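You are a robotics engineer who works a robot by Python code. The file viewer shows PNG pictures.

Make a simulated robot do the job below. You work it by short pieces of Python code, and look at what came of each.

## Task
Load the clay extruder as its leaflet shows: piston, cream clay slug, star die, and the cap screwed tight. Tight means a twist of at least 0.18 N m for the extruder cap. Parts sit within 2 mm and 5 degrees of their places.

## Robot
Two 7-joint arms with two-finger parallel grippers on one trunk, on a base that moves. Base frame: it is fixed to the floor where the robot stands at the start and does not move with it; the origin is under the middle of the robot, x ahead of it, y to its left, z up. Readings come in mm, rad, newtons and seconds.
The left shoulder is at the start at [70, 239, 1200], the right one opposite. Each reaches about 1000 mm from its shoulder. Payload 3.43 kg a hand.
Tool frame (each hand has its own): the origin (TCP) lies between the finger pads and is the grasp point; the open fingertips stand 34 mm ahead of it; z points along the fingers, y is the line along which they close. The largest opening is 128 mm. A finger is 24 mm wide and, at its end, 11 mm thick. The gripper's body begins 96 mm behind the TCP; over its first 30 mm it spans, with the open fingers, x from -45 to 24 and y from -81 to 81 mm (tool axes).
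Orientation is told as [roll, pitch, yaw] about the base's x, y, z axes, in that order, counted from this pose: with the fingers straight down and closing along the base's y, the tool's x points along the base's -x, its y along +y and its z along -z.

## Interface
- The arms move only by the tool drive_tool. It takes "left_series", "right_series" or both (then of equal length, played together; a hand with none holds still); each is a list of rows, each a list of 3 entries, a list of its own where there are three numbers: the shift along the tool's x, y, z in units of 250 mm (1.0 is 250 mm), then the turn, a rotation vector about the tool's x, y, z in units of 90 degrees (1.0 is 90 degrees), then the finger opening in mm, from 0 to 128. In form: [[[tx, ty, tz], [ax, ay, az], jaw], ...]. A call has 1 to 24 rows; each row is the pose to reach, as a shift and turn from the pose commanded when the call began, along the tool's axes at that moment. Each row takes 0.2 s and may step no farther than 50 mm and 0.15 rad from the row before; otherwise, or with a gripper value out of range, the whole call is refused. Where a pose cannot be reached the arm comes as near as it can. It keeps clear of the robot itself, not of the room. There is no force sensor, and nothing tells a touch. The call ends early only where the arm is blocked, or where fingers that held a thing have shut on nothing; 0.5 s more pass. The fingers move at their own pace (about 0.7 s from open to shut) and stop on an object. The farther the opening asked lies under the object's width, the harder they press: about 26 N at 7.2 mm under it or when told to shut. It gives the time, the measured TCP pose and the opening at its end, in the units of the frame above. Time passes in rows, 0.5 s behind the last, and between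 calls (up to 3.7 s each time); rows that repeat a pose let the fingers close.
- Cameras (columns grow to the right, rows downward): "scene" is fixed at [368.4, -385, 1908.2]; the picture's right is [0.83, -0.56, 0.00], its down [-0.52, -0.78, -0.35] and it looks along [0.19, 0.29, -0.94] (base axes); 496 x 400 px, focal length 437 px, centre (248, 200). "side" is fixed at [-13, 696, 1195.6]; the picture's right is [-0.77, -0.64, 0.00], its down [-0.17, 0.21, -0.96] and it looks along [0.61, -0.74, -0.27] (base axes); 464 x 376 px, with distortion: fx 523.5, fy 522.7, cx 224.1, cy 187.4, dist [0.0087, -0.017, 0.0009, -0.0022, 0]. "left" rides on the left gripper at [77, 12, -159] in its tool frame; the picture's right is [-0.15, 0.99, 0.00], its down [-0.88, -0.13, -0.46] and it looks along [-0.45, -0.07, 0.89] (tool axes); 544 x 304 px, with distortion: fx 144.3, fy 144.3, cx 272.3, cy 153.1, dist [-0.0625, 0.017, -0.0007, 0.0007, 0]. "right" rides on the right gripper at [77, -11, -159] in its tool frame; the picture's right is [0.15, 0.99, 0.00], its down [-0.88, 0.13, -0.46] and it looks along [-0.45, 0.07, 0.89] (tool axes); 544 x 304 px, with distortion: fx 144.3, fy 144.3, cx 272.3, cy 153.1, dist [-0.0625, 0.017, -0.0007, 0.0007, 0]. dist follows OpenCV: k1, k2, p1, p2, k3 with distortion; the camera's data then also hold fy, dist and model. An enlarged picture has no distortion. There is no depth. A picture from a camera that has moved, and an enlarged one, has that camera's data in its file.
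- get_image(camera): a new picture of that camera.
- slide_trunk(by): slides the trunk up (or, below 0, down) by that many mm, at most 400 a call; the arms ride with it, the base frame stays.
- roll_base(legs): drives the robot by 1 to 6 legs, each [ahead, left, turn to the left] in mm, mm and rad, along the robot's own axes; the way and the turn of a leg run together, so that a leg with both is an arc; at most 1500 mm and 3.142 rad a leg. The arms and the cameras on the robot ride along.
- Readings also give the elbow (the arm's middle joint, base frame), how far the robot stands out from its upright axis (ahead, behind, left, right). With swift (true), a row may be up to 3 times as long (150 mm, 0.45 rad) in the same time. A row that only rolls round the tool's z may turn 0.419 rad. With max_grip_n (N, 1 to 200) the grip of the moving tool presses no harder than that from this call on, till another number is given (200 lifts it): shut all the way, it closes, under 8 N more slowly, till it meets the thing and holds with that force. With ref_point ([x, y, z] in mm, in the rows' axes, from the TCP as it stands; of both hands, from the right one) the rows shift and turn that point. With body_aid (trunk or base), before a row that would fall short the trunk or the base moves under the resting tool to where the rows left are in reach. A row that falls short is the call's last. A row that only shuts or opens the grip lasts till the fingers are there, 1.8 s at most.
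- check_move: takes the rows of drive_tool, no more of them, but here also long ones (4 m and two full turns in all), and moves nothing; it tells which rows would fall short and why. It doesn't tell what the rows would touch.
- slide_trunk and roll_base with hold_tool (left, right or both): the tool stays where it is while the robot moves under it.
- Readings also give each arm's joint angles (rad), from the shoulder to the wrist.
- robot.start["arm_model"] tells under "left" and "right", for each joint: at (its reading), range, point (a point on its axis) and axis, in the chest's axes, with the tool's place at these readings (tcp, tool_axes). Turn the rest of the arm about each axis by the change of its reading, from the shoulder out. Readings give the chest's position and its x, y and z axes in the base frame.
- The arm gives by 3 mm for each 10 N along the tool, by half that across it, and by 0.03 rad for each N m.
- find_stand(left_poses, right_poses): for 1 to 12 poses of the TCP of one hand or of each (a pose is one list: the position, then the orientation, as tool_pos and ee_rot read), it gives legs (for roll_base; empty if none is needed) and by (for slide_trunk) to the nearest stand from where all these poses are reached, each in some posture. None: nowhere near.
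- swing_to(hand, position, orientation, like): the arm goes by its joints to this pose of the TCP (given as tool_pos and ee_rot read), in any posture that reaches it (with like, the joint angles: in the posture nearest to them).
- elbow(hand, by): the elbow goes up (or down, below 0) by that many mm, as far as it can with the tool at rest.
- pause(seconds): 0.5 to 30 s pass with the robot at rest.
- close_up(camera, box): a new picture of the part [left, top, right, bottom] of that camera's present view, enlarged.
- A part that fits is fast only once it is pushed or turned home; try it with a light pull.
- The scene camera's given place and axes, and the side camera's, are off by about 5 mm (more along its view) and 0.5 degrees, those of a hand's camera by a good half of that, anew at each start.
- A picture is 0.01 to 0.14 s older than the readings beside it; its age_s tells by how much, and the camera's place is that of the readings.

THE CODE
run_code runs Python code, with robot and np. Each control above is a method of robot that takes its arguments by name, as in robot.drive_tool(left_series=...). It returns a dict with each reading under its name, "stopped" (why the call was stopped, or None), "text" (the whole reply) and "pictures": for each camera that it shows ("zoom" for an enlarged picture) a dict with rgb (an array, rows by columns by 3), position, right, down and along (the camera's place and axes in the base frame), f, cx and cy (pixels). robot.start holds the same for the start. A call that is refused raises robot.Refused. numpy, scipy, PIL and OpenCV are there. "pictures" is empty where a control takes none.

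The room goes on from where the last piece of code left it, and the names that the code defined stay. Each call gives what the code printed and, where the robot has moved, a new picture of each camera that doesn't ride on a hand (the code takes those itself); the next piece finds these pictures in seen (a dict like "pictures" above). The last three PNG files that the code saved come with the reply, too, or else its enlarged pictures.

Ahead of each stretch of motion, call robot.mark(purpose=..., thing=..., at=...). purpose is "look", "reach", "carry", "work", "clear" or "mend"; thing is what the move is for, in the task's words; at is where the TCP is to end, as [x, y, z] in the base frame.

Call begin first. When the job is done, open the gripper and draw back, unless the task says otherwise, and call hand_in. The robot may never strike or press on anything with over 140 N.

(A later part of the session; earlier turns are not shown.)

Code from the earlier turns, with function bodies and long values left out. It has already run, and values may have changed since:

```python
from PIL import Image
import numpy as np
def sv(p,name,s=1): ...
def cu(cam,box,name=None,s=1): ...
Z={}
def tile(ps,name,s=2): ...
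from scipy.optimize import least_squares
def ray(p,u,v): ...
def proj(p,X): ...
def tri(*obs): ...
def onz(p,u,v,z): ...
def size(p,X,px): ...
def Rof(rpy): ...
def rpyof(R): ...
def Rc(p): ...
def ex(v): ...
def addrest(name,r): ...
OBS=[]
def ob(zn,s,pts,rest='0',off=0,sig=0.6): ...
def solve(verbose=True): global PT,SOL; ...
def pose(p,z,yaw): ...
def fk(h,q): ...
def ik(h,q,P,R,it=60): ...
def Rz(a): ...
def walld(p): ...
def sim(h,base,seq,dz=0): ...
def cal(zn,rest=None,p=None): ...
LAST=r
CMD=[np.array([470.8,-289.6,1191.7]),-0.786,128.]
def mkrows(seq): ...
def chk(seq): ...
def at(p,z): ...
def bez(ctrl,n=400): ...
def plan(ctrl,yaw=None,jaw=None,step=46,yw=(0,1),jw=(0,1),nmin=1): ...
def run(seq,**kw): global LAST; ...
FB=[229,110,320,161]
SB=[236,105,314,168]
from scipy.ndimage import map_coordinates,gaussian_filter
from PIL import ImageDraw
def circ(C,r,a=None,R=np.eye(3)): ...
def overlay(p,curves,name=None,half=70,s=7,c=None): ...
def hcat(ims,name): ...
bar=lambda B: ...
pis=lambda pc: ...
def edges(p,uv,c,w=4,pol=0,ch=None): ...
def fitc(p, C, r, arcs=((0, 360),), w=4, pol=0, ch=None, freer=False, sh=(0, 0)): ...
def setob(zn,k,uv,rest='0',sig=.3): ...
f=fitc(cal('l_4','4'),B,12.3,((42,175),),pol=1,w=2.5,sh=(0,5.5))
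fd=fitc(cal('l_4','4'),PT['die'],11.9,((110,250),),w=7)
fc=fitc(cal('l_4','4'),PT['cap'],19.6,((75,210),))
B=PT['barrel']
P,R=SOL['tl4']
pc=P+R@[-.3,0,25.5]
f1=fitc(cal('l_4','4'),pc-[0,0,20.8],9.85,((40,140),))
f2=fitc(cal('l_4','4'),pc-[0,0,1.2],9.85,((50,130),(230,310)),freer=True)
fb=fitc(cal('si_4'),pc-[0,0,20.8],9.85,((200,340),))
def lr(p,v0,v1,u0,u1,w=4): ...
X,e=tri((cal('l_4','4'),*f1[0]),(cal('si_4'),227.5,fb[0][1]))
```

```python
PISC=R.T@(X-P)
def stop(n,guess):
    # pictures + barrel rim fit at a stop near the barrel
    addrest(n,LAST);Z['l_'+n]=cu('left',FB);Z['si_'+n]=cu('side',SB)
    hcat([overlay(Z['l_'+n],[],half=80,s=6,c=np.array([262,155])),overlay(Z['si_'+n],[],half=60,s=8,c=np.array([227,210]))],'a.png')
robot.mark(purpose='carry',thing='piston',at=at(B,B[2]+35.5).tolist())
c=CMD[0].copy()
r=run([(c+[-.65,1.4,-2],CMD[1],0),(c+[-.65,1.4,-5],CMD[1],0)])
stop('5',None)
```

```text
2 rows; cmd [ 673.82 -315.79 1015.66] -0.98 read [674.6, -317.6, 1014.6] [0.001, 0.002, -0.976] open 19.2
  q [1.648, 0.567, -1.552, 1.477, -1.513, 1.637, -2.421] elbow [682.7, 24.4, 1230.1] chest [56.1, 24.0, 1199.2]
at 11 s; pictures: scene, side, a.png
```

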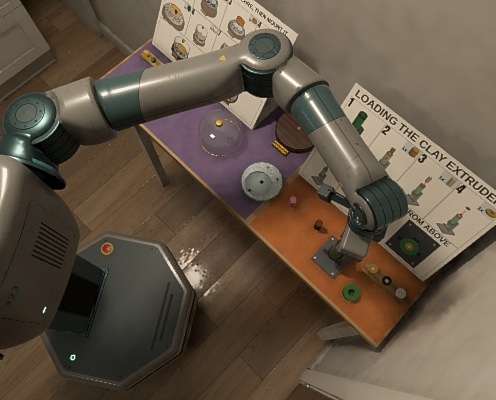

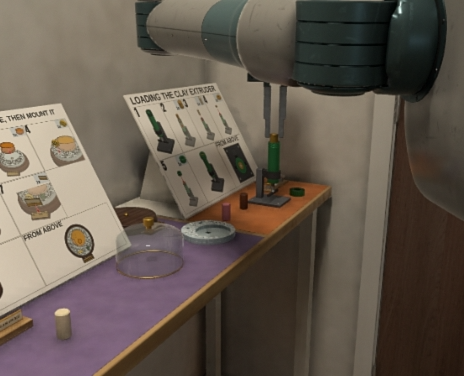

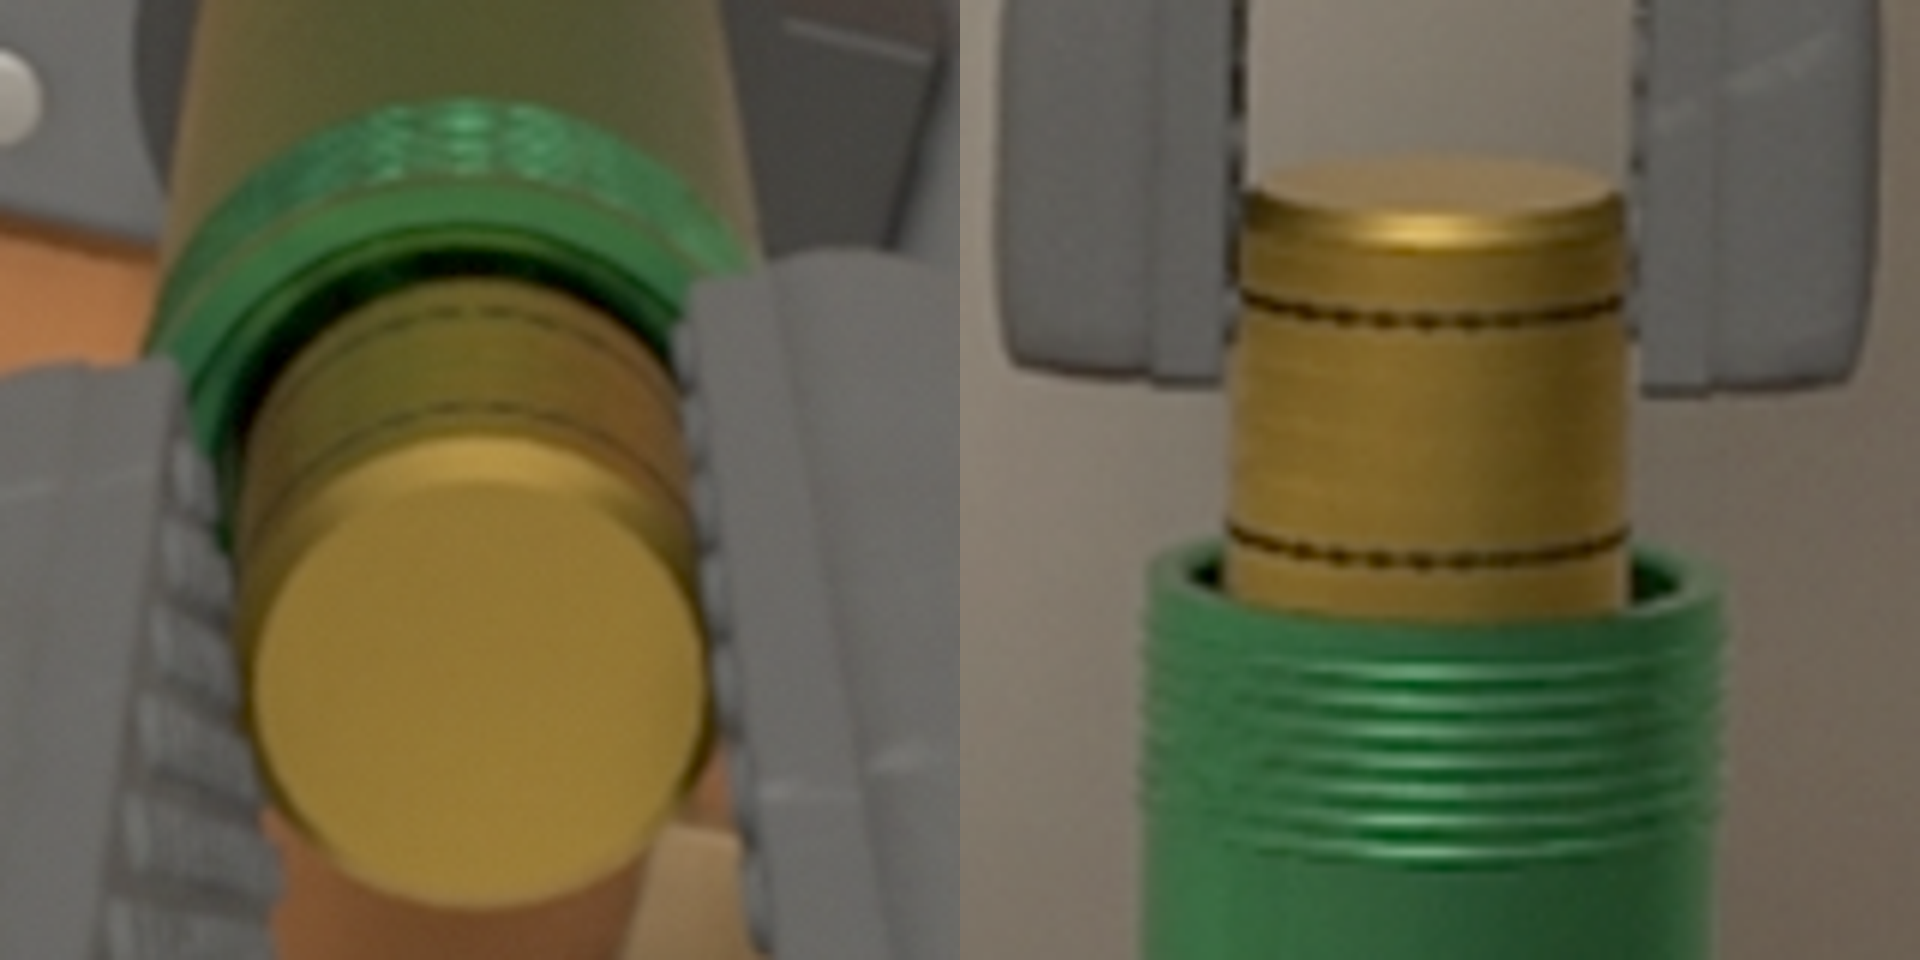

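```python
def shift(pa,pb,box,guess):
    # subpixel shift of patch box (x0,y0,x1,y1) of picture a in picture b
    g=lambda p:gaussian_filter(np.asarray(p['rgb']).astype(float).mean(2),.7)
    A,Bi=g(pa),g(pb);ys,xs=np.mgrid[box[1]:box[3],box[0]:box[2]];a=A[ys,xs].ravel();a=(a-a.mean())/a.std()
    def f(x):
        b=map_coordinates(Bi,[ys+x[1],xs+x[0]],order=3).ravel();return (b-b.mean())/b.std()-a
    best=min(((np.sum(f(np.array(guess)+[i,j])**2),i,j) for i in range(-6,7,2) for j in range(-8,9,2)))
    return least_squares(f,np.array(guess,float)+best[1:],diff_step=None,x_scale=1).x
def locate(n,tips,uvb,yaw):
    # tool position (tool taken as upright) from the near fingertip corners' midpoint in the side picture and the rim centre in the hand picture
    R=Rof([0,.003,yaw]);m=SOL['ml'];p=Z['l_'+n];ps=cal('si_'+n)
    def f(P):
        c=(R@m[1]).T@(B-P-R@m[0])
        return np.r_[c[0]/c[2]*p['f']+p['cx']-uvb[0],c[1]/c[2]*p['f']+p['cy']-uvb[1],proj(ps,P+R@[11.7,0,34])[0]-tips]
    s=least_squares(f,at(B,1010));return s.x,R,s.fun
T4=np.array([456/2,374.25/2])
P4,R4,e=locate('4',T4,f[0],-.977);print(P4-B,e)
d=(shift(Z['si_4'],Z['si_5'],(168,165,200,194),(0,12))+shift(Z['si_4'],Z['si_5'],(257,165,290,196),(0,12)))/2
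f5=fitc(cal('l_5'),B,12.3,((45,170),),pol=1,w=3);print(d,f5)
P5,R5,e=locate('5',T4+d,f5[0],-.977);print(P5-B,e,'moved',P5-P4,'piston off',X-B+P5-P4)
```

```text
[ 0.45 -0.87 50.13] [ 0.1  -0.02 -0.15  0.  ]
[-2.11 11.49] (array([258.42, 158.05]), np.float64(12.300005134526957), 0.29897956114431157, array([-0.  ,  1.97]))
[ 0.6   0.27 45.7 ] [ 0.2  -0.03 -0.32  0.01] moved [ 0.15  1.14 -4.43] piston off [ 0.83 -0.31 -1.2 ]
at 11 s; pictures: none, as the robot has not moved
```

```python
c=CMD[0].copy()
r=run([(c+[-.8,.3,-1.5],CMD[1],0),(c+[-.8,.3,-5],CMD[1],0),(c+[-.8,.3,-10],CMD[1],0)])
stop('6',None)
d=(shift(Z['si_4'],Z['si_6'],(168,165,200,192),(-2,36))+shift(Z['si_4'],Z['si_6'],(257,165,290,192),(-2,36)))/2
f6=fitc(cal('l_6'),B,14.4,((45,150),),w=3);print(d,f6)
P6,R6,e=locate('6',T4+d,f6[0],-.977);print(P6-B,e,'moved',P6-P5,'piston off',X-B+P6-P4)
```

```text
3 rows; cmd [ 673.02 -315.49 1005.66] -0.98 read [674.3, -316.2, 1005.8] [0.001, 0.0, -0.978] open 19.2
  q [1.635, 0.571, -1.555, 1.489, -1.525, 1.625, -2.412] elbow [683.8, 25.0, 1223.3] chest [56.4, 23.7, 1199.2]
[-0.91 35.15] (array([255.13, 178.89]), np.float64(14.399998956074304), 0.8421447674498634, array([-2.81,  0.61]))
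[ 0.    2.22 36.57] [ 2.32 -0.41 -3.71  0.14] moved [-0.6   1.95 -9.13] piston off [  0.24   1.64 -10.34]
at 12 s; pictures: scene, side, a.png
```

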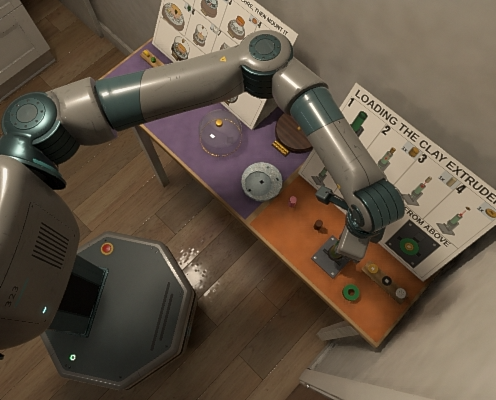

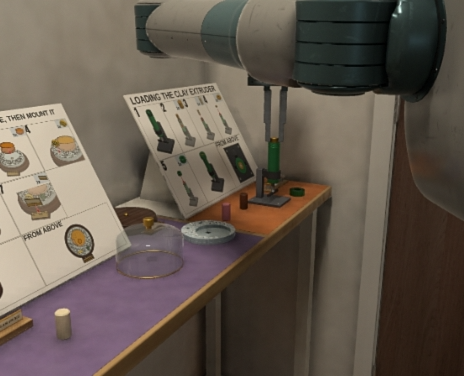

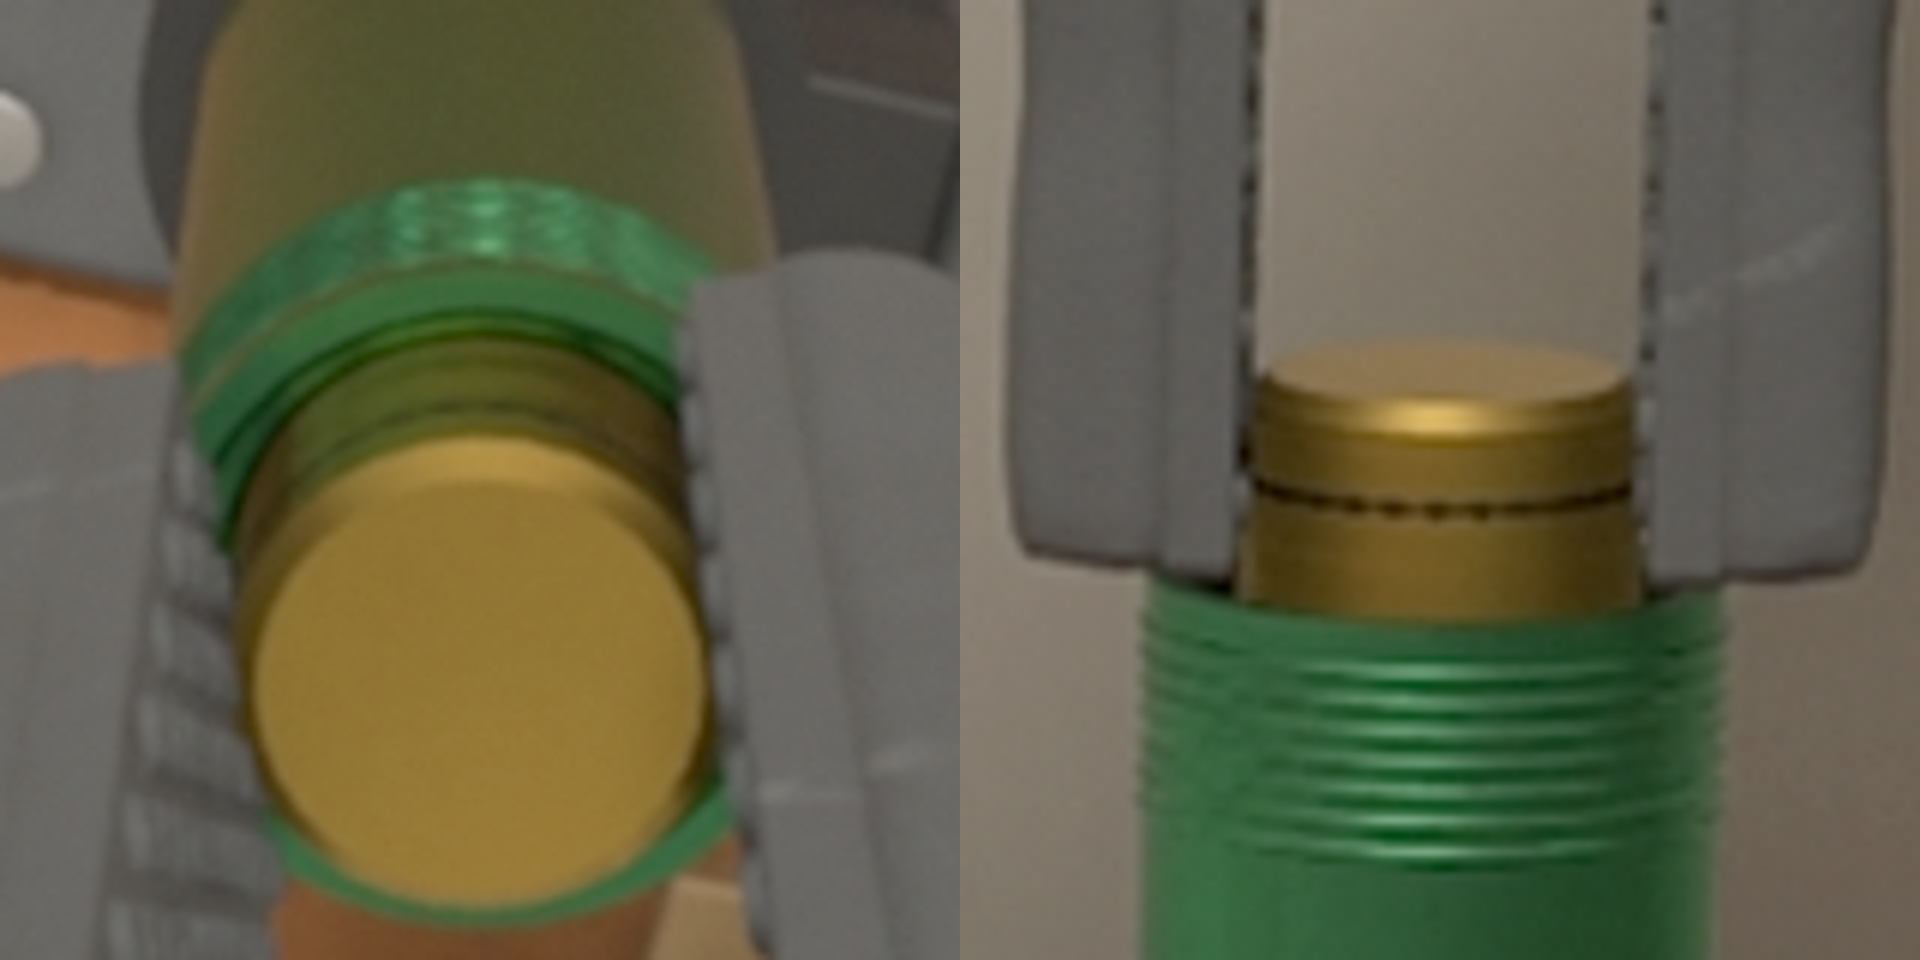

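```python
robot.mark(purpose='clear',thing='piston',at=CMD[0].tolist())
r=run([(CMD[0],CMD[1],40)])
stop('7',None)
f7=fitc(cal('l_7'),B,12.3,((0,360),),pol=1,w=4);print(f7)
sv(Z['l_7'],'b.png',3)
```

```text
1 rows; cmd [ 673.02 -315.49 1005.66] -0.98 read [674.4, -315.7, 1004.0] [0.003, 0.002, -0.978] open 40.1
  q [1.634, 0.571, -1.555, 1.491, -1.525, 1.625, -2.412] elbow [683.8, 25.0, 1223.3] chest [55.9, 24.3, 1199.2]
(array([265.35, 181.08]), np.float64(12.300048670707525), 0.7532595032726015, array([ 2.34, -0.39]))
at 13 s; pictures: scene, side, a.png, b.png
```

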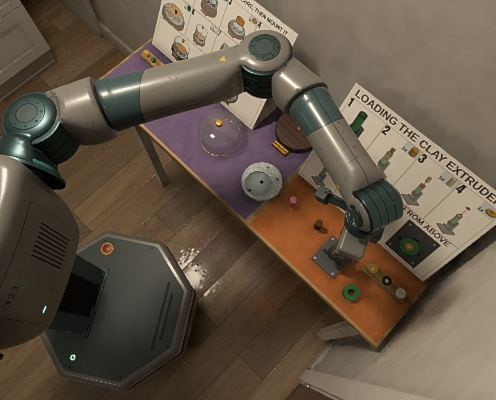

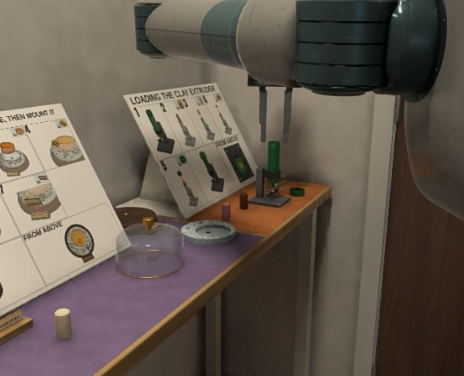

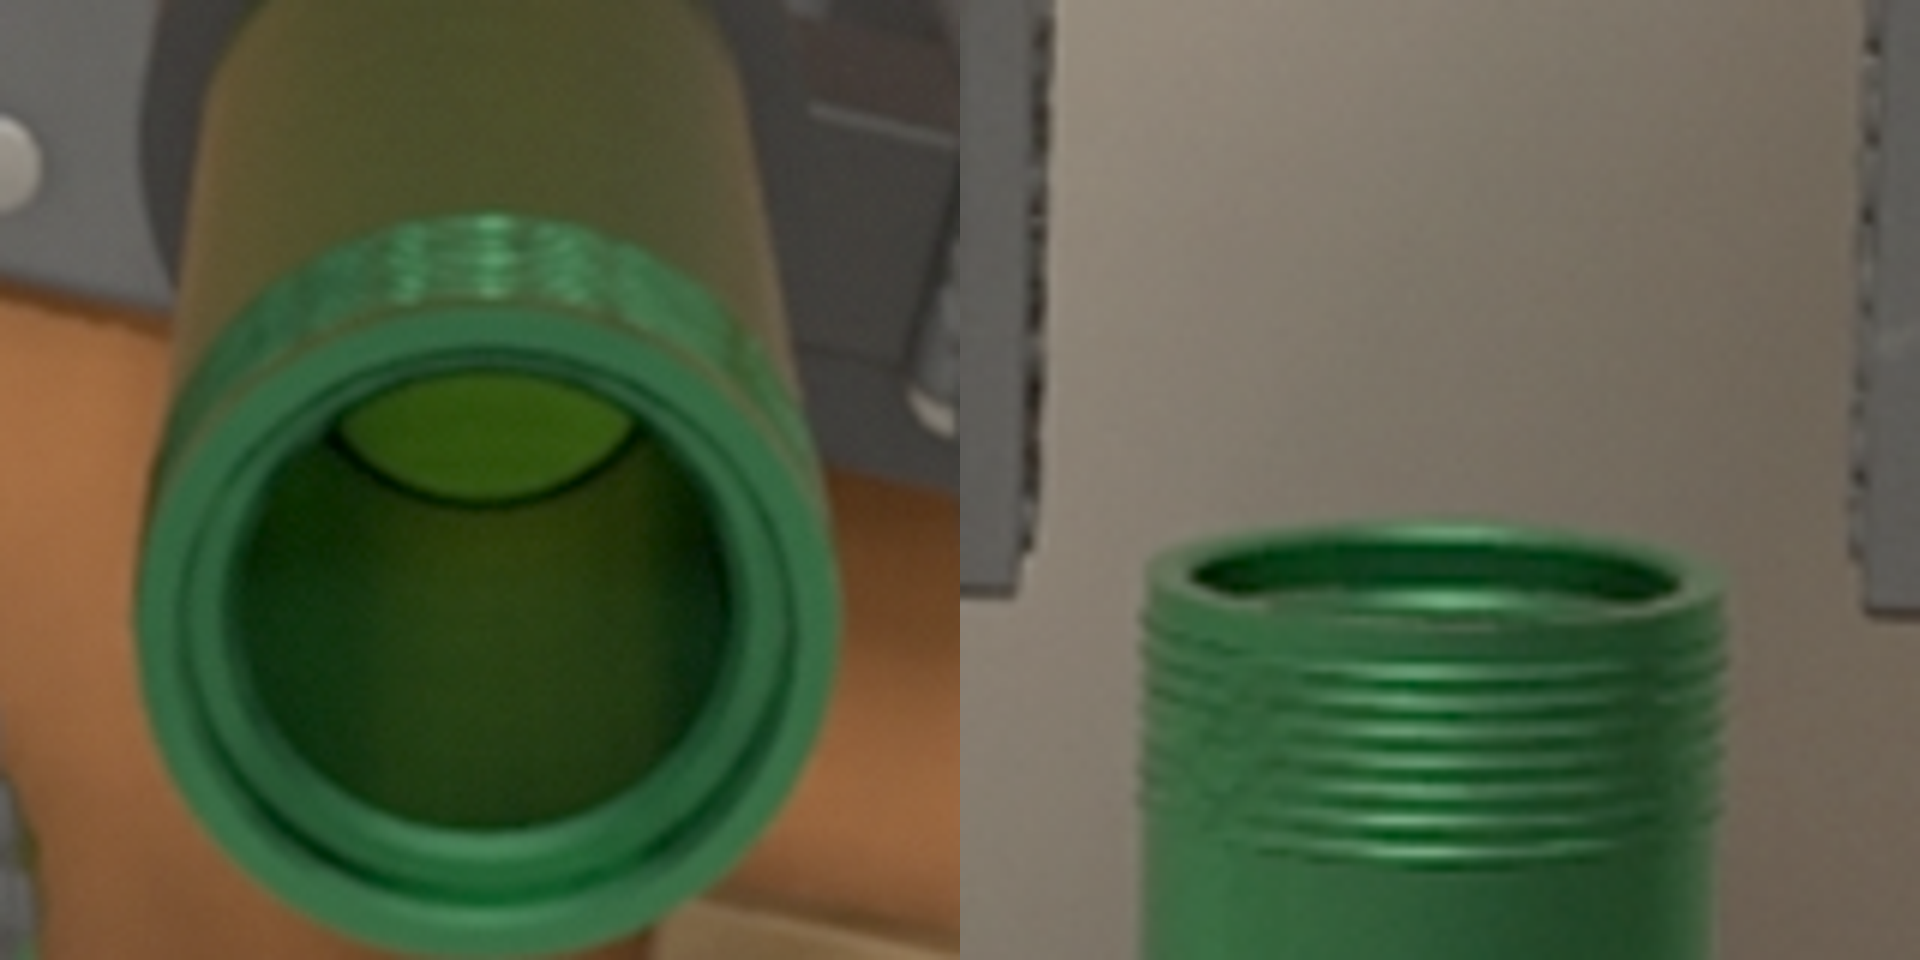

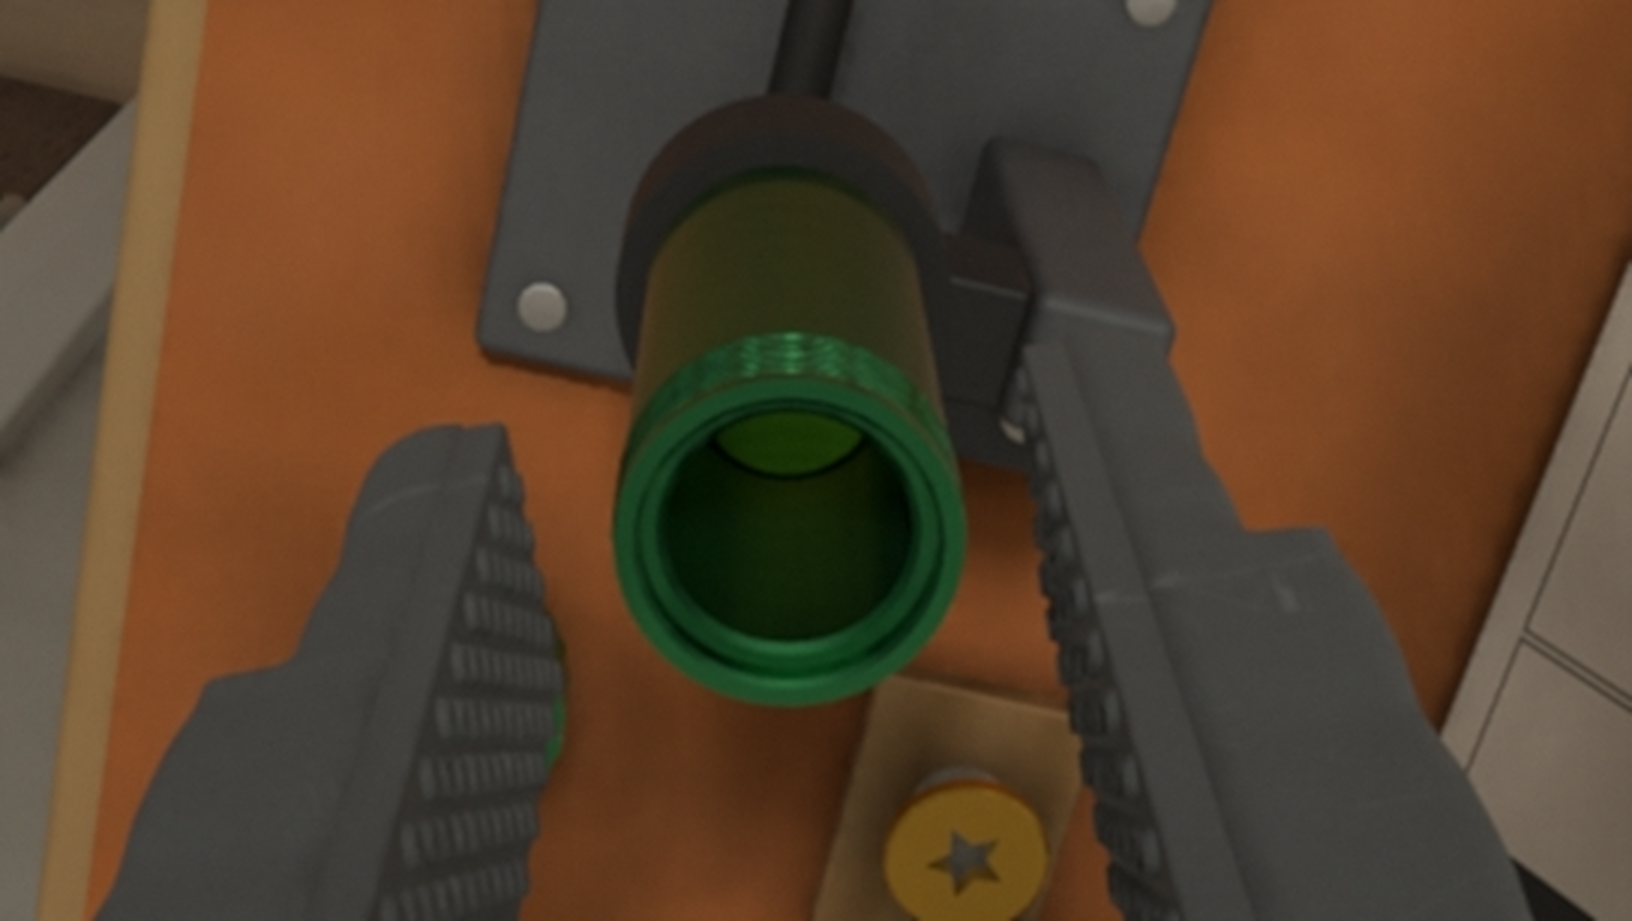

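```python
p7=cal('l_7')
fo=fitc(p7,B-[0,0,.3],14.5,((180,360),),w=4,freer=True);print('outer',fo)
fo=fitc(p7,B,14.5,((180,360),),w=4);print(fo)
fi=fitc(p7,B,12.3,((0,360),),pol=1,w=1.5,sh=fo[3],freer=True);print('inner',fi)
fd=fitc(p7,PT['die'],11.85,((-30,50),(130,210),(60,120)),w=4,pol=-1,ch=[0,1,-.7]);print(fd)
setob('l_7','barrel',fo[0],'7');setob('l_7','die',fd[0],'7',.5)
ob('l_7',3,{('l',1,-1):(503,423),('l',1,1):(1024,348),'b3':(542,306)},rest='7',sig=.5)
ob('si_7',1,{('l',1,1):(167+(1018-960)/8,150+600/8),('l',1,-1):(167+(1864-960)/8,150+619/8)},rest='7',sig=.3)
solve();B=PT['barrel'];P,R=SOL['tl7'];print(P-B,rpyof(R)*1e3)
p7=cal('l_7','7')
for dz in(38,40,42,44): print(dz,proj(p7,circ(B-[0,0,dz+1.2],9.85))[:,1].max(),75+497/6)
hcat([overlay(p7,[circ(B,14.5),circ(B,12.3),circ(B-[0,0,3],12.3),circ(B-[0,0,4],10.4),circ(B-[0,0,42],9.85)],half=80,s=6,c=(263,170)),overlay(cal('si_7'),[circ(B,14.5),circ(B,12.3),circ(B-[0,0,3],12.3)],half=48,s=10)],'b.png')
```

```text
outer (array([263.11, 182.68]), np.float64(14.469804319042899), 0.16216337837905517, array([0.11, 1.67]))
(array([263.12, 182.46]), np.float64(14.499988174771339), 0.18040894221984843, array([0.11, 1.  ]))
inner (array([262.52, 182.51]), np.float64(12.048992702074838), 0.4484520170839998, array([-0.49,  1.04]))
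(array([322.11, 286.48]), np.float64(11.849985935629634), 0.2748658133884787, array([-0.18, -0.21]))
rms 0.5576896511886748 fin [-0.29  0.75  0.  ]
 big si_die die [2.21 0.8 ]
 big l_fin0 mp1 [-2.33 -0.73]
sc [  3.93  -0.9   -8.1  -14.19   3.81  -2.5 ] [1.53 1.33 1.44 1.3  1.52 1.21]
si [-3.21 -1.24 -2.94 -2.46  0.35 -2.08] [1.49 1.19 1.81 1.01 1.33 1.28]
l [-0.69  1.32 -0.32 -3.37  2.91  4.55] [0.28 0.39 0.6  1.46 1.28 1.17]
r [-0.19 -2.42  2.19 -5.36  5.86  0.42] [0.53 0.55 0.65 2.3  2.2  1.49]
l0 [ 0.24 -0.72 -0.45 -1.19  0.63 -0.65] [0.54 0.62 0.49 1.09 1.22 0.99]
l1 [ 0.05  0.59 -0.08  1.39 -2.16  1.13] [0.55 0.56 0.54 1.22 1.41 1.05]
l2 [ 0.05 -0.96 -0.68 -0.28 -0.02 -0.19] [0.45 0.46 0.49 1.48 1.44 1.38]
l4 [ 0.05  0.31  0.52  1.02  2.21 -1.2 ] [0.44 0.42 0.43 1.24 1.46 1.5 ]
l7 [-0.77  0.17  0.25 -2.14 -1.53  0.85] [0.45 0.43 0.43 1.38 1.29 1.41]
r0 [ 0.09  0.46  0.28  0.65 -0.73  0.96] [0.64 0.62 0.64 1.45 1.49 1.39]
barrel [ 675.32 -317.62  969.  ] [0.45 0.43 0.67]
pis [ 604.65 -161.64  841.47] [0.47 0.46 0.73]
slug [543.48 358.9  856.73] [0.85 1.01 0.81]
die [ 743.35 -396.91  840.83] [0.63 0.57 0.85]
cap [ 664.51 -412.28  833.59] [0.58 0.55 0.81]
mo1 [ 555.89 -126.69  819.59] [0.49 0.48 0.74]
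[-1.69  2.09 35.25] [   3.07   -0.64 -977.15]
38 163.15596219458504 157.83333333333331
40 160.73859693400894 157.83333333333331
42 158.35515220774346 157.83333333333331
44 156.0049190292737 157.83333333333331
at 13 s; pictures: b.png
```

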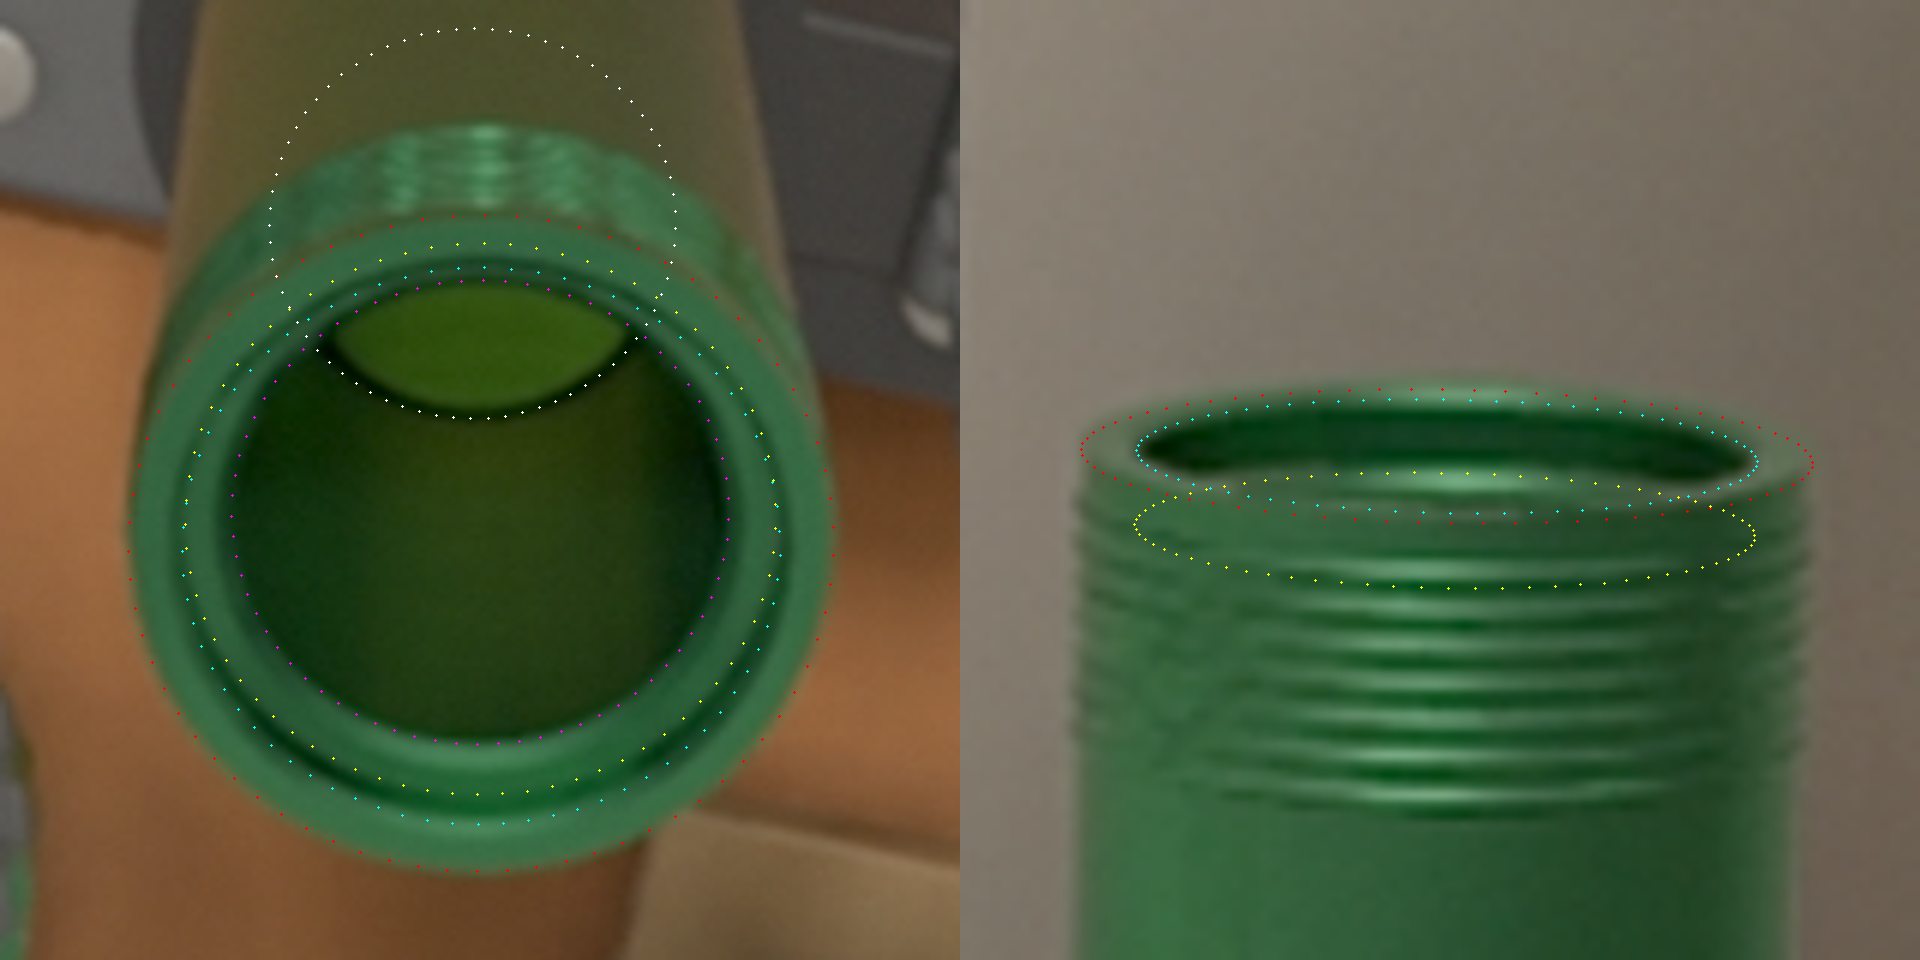

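```python
CMD[0]=CMD[0]+[1.0,-.7,-1.4]
SL=PT['slug']
print('rack',onz(cal('l_slug0','0'),648/3,735/3,833),onz(cal('l_slug0','0'),1250/3,531/3,833))
seq=plan([CMD[0]+[0,0,70],[660,20,1030],[690,290,1030],at(SL,1010),at(SL,SL[2]+34+12)],yaw=0.15,jaw=42,yw=(.05,.9))
sh=np.array([275,146,1200.])
dm=[np.linalg.norm(s[0]+[0,0,236]-sh) for s in seq]
for s,d in zip(seq,dm): print(s[0],round(d))
c=chk(seq);print(c)
if min(dm)>335 and c.startswith('every'):
    robot.mark(purpose='reach',thing='cream clay slug',at=at(SL,SL[2]+21).tolist())
    r=run(seq);addrest('8',r)
    Z['l_8']=cu('left',FB,'a.png',3)
    Z['si_8']=cu('side',[20,275,110,348],'b.png',2)
```

```text
rack [597.85 369.77 833.  ] [573.65 486.22 833.  ]
[ 673.61 -304.57 1021.7 ] 604
[ 672.42 -262.83 1034.48] 574
[ 671.28 -219.17 1039.08] 544
[ 670.05 -175.3  1040.81] 515
[ 668.57 -131.39 1041.  ] 488
[ 666.73  -87.51 1040.2 ] 462
[ 664.38  -43.67 1038.67] 440
[ 661.36    0.1  1036.54] 419
[ 657.49   43.77 1033.84] 402
[ 652.54   87.29 1030.54] 388
[ 646.2   130.57 1026.52] 377
[ 638.09  173.46 1021.56] 369
[ 627.69  215.65 1015.22] 363
[ 614.33  256.61 1006.75] 359
[597.21 295.17 994.69] 356
[576.03 328.71 976.12] 352
[554.12 351.68 946.32] 347
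[544.71 358.25 918.02] 346
[543.48 358.9  902.73] 348
every row is in reach
19 rows; cmd [543.48 358.9  902.73] 0.15 read [542.4, 361.2, 902.9] [0.002, -0.002, 0.15] open 43.1
  q [1.655, 2.414, -1.796, 2.402, -1.74, 1.501, -2.206] elbow [277.8, 578.5, 1168.3] chest [55.0, 27.3, 1199.2]
at 17 s; pictures: scene, side, a.png, b.png
```

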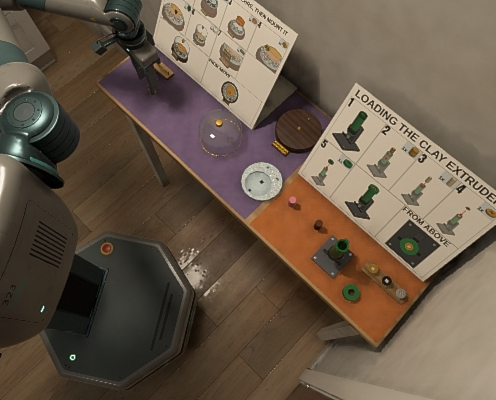

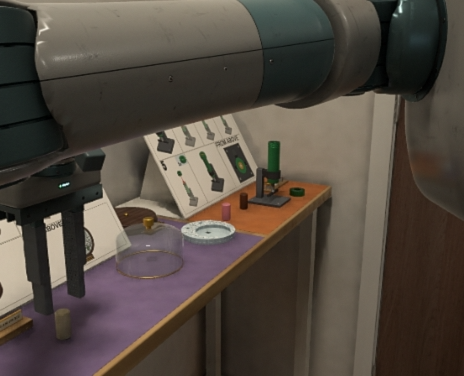

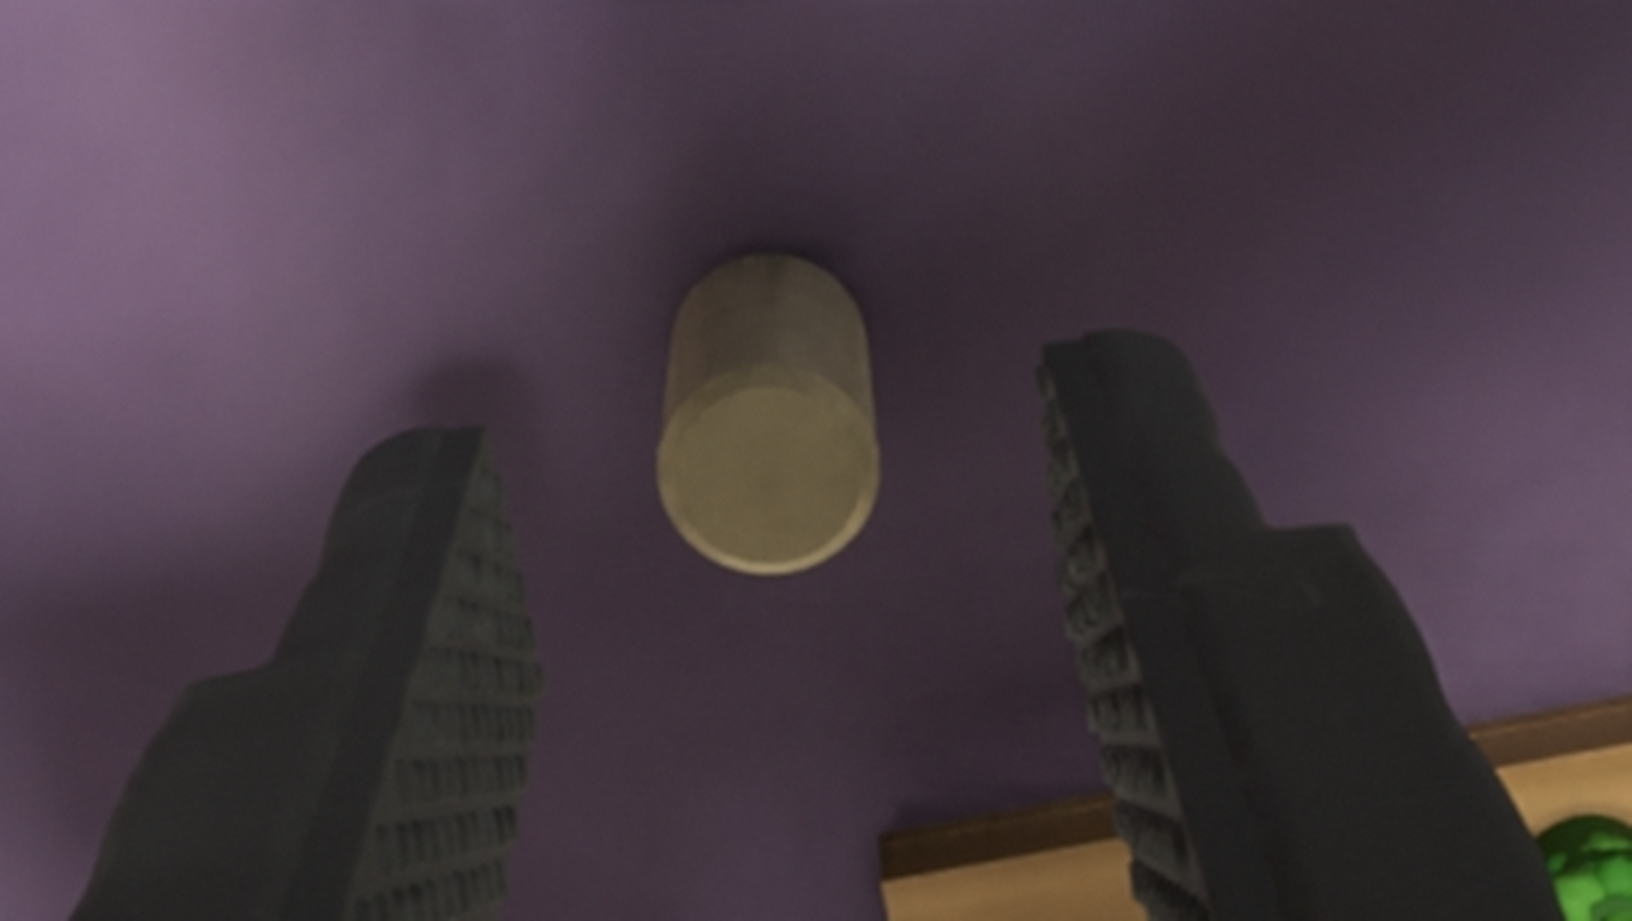

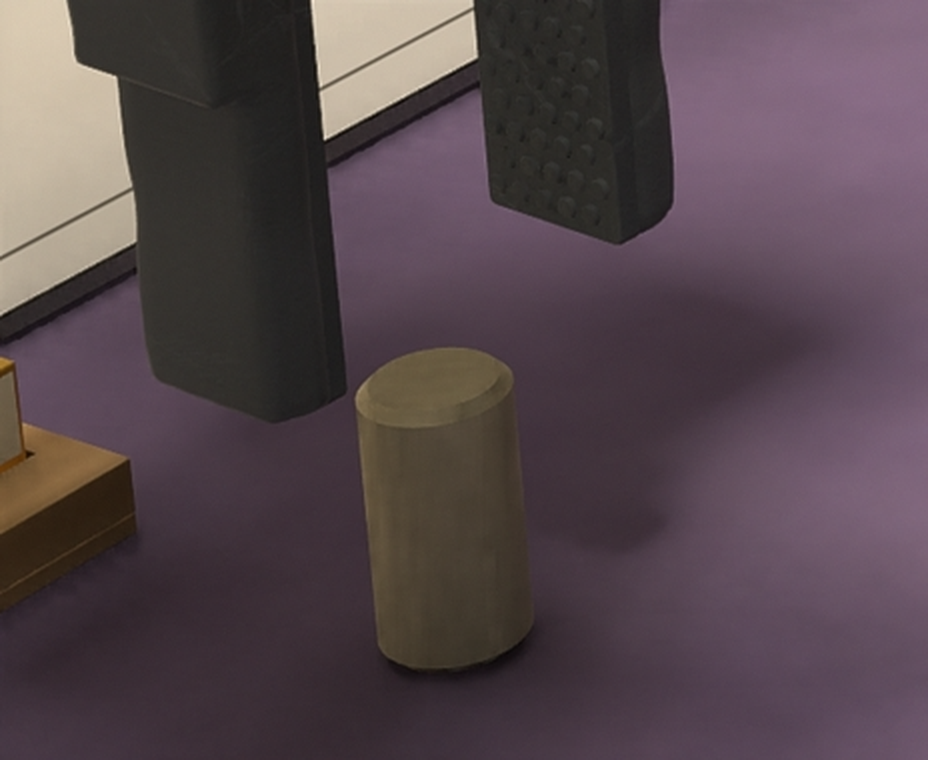

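```python
Z['l_8b']=cu('left',FB);Z['si_8b']=cu('side',[20,275,110,348])
print('creep px',shift(Z['l_8'],Z['l_8b'],(210,80,300,200),(0,0)),shift(Z['si_8'],Z['si_8b'],(235,60,345,130),(0,0)))
ob('l_8',3,{('l',1,-1):(486,426),('l',1,1):(1042,346),'slug':(768,476)},rest='8',sig=.5)
ob('si_8',2,{('l',1,1):(346,394),('l',1,-1):(619,245),('l',-1,-1):(490,202),'slug':(434,379)},rest='8',sig=.7)
solve();B=PT['barrel'];SL=PT['slug']
P,R=SOL['tl8'];print(P,rpyof(R)*1e3,R.T@(SL-P),SL-P)
```

```text
creep px [-0.  0.] [0. 0.]
rms 0.5519510075432933 fin [-0.3   0.78  0.01]
 big si_die die [2.22 0.83]
 big l_fin0 mp1 [-2.32 -0.74]
sc [  3.9   -0.94  -8.9  -14.15   3.71  -2.64] [1.48 1.31 1.19 1.23 1.42 1.04]
si [-3.19 -0.85 -4.25 -2.33  0.18 -2.13] [1.22 1.1  1.27 0.97 1.16 1.18]
l [-0.7   1.38 -0.51 -3.3   2.99  4.43] [0.27 0.38 0.56 1.43 1.26 1.04]
r [-0.19 -2.38  2.09 -5.22  5.87  0.35] [0.52 0.55 0.64 2.28 2.17 1.46]
l0 [ 0.11 -0.37 -0.4  -1.18  0.61 -0.62] [0.47 0.47 0.43 1.08 1.2  0.95]
l1 [-0.02  0.58 -0.05  1.39 -2.09  1.19] [0.54 0.55 0.53 1.21 1.39 1.03]
l2 [ 0.04 -0.8  -0.95 -0.26 -0.04 -0.21] [0.41 0.4  0.41 1.48 1.44 1.38]
l4 [ 0.13  0.34  0.42  1.02  2.18 -1.2 ] [0.43 0.41 0.4  1.24 1.46 1.5 ]
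l7 [-0.69  0.2   0.13 -2.14 -1.56  0.85] [0.43 0.41 0.4  1.37 1.29 1.41]
l8 [ 0.14 -0.42  0.25 -0.13  0.1  -0.  ] [0.57 0.63 0.5  1.45 1.48 1.45]
r0 [ 0.04  0.41  0.37  0.62 -0.72  1.01] [0.64 0.61 0.64 1.45 1.49 1.39]
barrel [ 675.41 -317.62  968.87] [0.44 0.41 0.65]
pis [ 604.65 -161.5   841.18] [0.43 0.4  0.66]
slug [543.34 359.59 856.45] [0.59 0.64 0.7 ]
die [ 743.52 -396.96  840.57] [0.6  0.54 0.8 ]
cap [ 664.61 -412.36  833.33] [0.57 0.53 0.76]
mo1 [ 555.84 -126.51  819.27] [0.43 0.41 0.67]
[542.54 360.78 903.15] [  1.89  -1.89 150.  ] [-0.52 -1.38 46.7 ] [  0.8   -1.19 -46.7 ]
at 17 s; pictures: 083_zoom.png, 084_zoom.png
```

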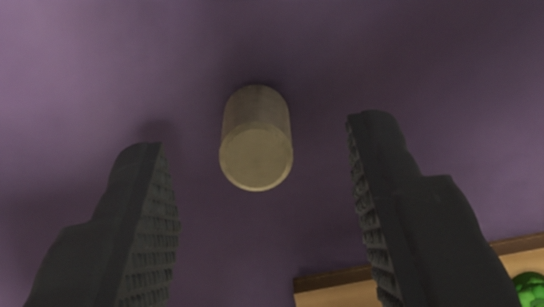

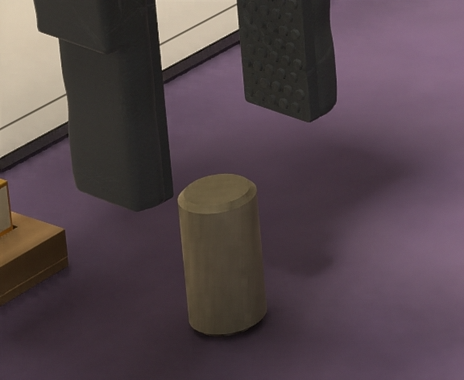

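```python
G=CMD[0]+[.5,-.9,-26.2]
robot.mark(purpose='reach',thing='cream clay slug',at=G.tolist())
r=run(plan([G+[0,0,12],G],nmin=2)+[(G,CMD[1],0)],max_grip_n=10)
addrest('9',r)
Z['l_9']=cu('left',FB);Z['si_9']=cu('side',[20,275,110,348]);tile([Z['l_9'],Z['si_9']],'a.png',1.8)
```

```text
3 rows; cmd [543.98 358.   876.53] 0.15 read [543.7, 360.4, 878.8] [0.001, 0.001, 0.147] open 18.2
  q [1.679, 2.407, -1.89, 2.379, -1.805, 1.463, -2.21] elbow [283.6, 576.8, 1158.9] chest [54.1, 27.8, 1200.7]
at 20 s; pictures: scene, side, a.png
```

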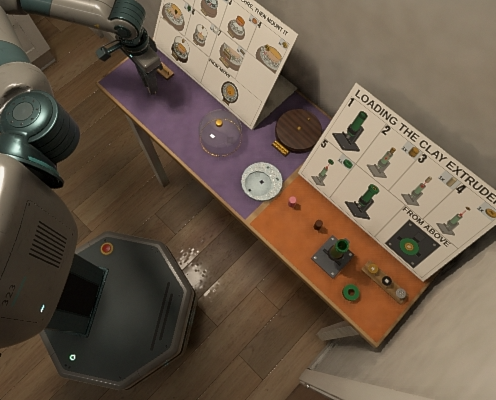

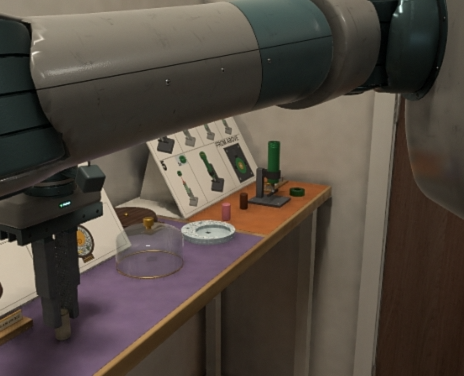

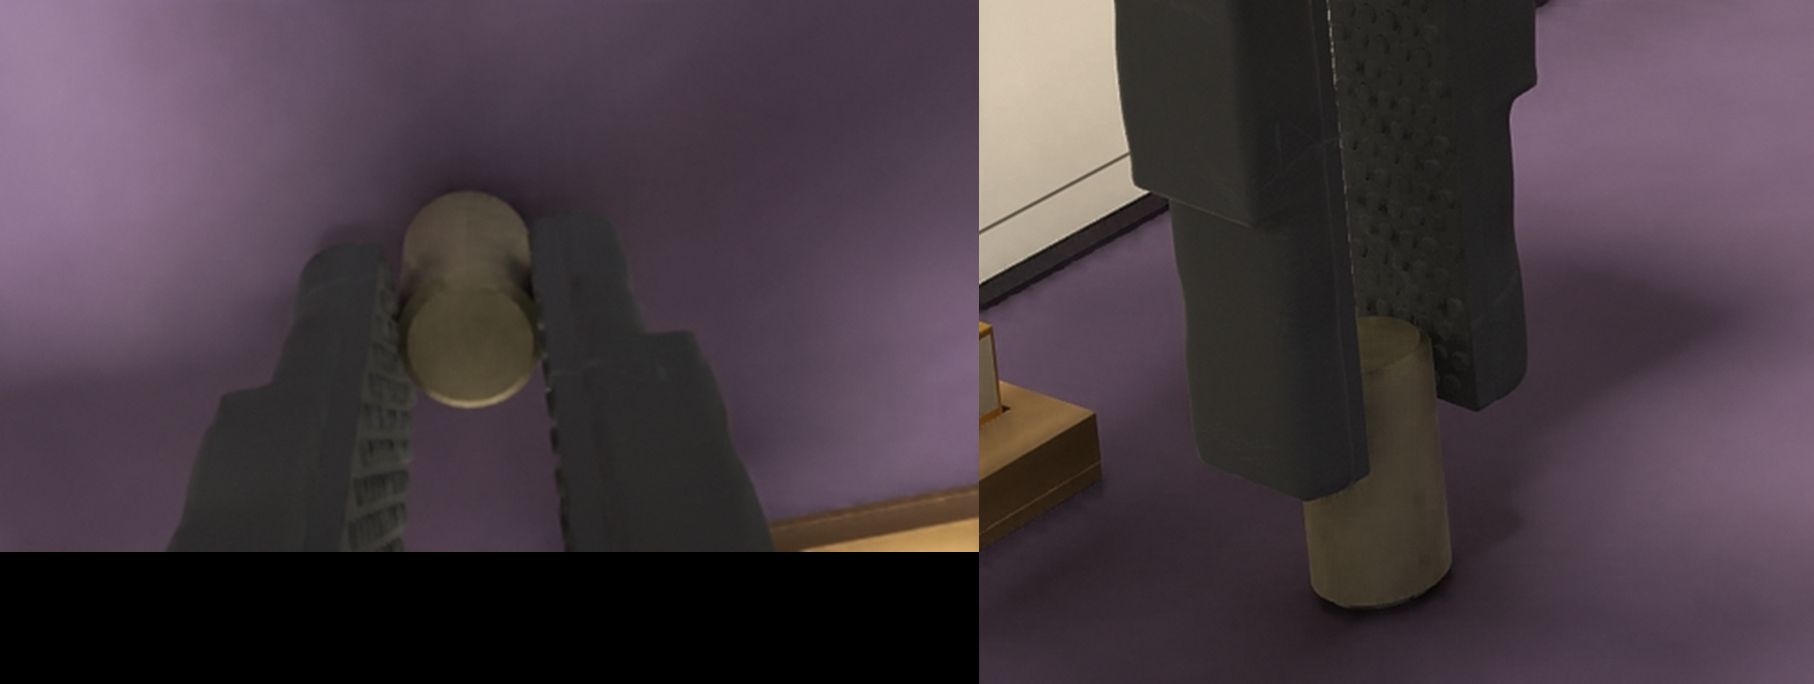

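```python
H=at(B,B[2]+59+4)+[-.3,.6,0]
seq=plan([at(CMD[0],1050),[700,300,1070],[670,20,1070],at(H,1100),at(H,1075),H],yaw=-0.98,yw=(.12,.9))
dm=[np.linalg.norm(s[0]+[0,0,236]-sh) for s in seq]
for s,d in zip(seq,dm): print(s[0],round(d))
c=chk(seq);print(c)
if min(dm)>335 and c.startswith('every'):
    robot.mark(purpose='carry',thing='cream clay slug',at=at(B,B[2]+36).tolist())
    r=run(seq);stop('10',None)
```

```text
[545.08 357.53 898.74] 349
[554.21 352.09 941.82] 348
[571.44 336.73 979.62] 353
[ 591.77  309.71 1008.26] 359
[ 610.24  274.45 1027.96] 365
[ 625.28  234.83 1041.45] 370
[ 637.16  193.04 1051.05] 375
[ 646.49  150.11 1058.17] 383
[ 653.82  106.55 1063.62] 394
[ 659.55   62.61 1067.88] 407
[ 664.01   18.45 1071.25] 423
[ 667.43  -25.85 1073.86] 442
[ 670.01  -70.24 1075.8 ] 464
[ 671.91 -114.7  1077.03] 488
[ 673.24 -159.19 1077.43] 514
[ 674.11 -203.69 1076.67] 542
[ 674.64 -248.1  1073.86] 572
[ 674.94 -291.8  1065.85] 602
[ 675.09 -315.38 1047.29] 616
[ 675.11 -317.02 1031.87] 616
every row is in reach
20 rows; cmd [ 675.11 -317.02 1031.87] -0.98 read [674.9, -314.2, 1031.9] [0.002, 0.004, -0.983] open 18.2
  q [1.628, 0.565, -1.475, 1.477, -1.536, 1.705, -2.423] elbow [683.6, 23.9, 1225.7] chest [57.3, 24.1, 1199.6]
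at 24 s; pictures: scene, side, a.png
```

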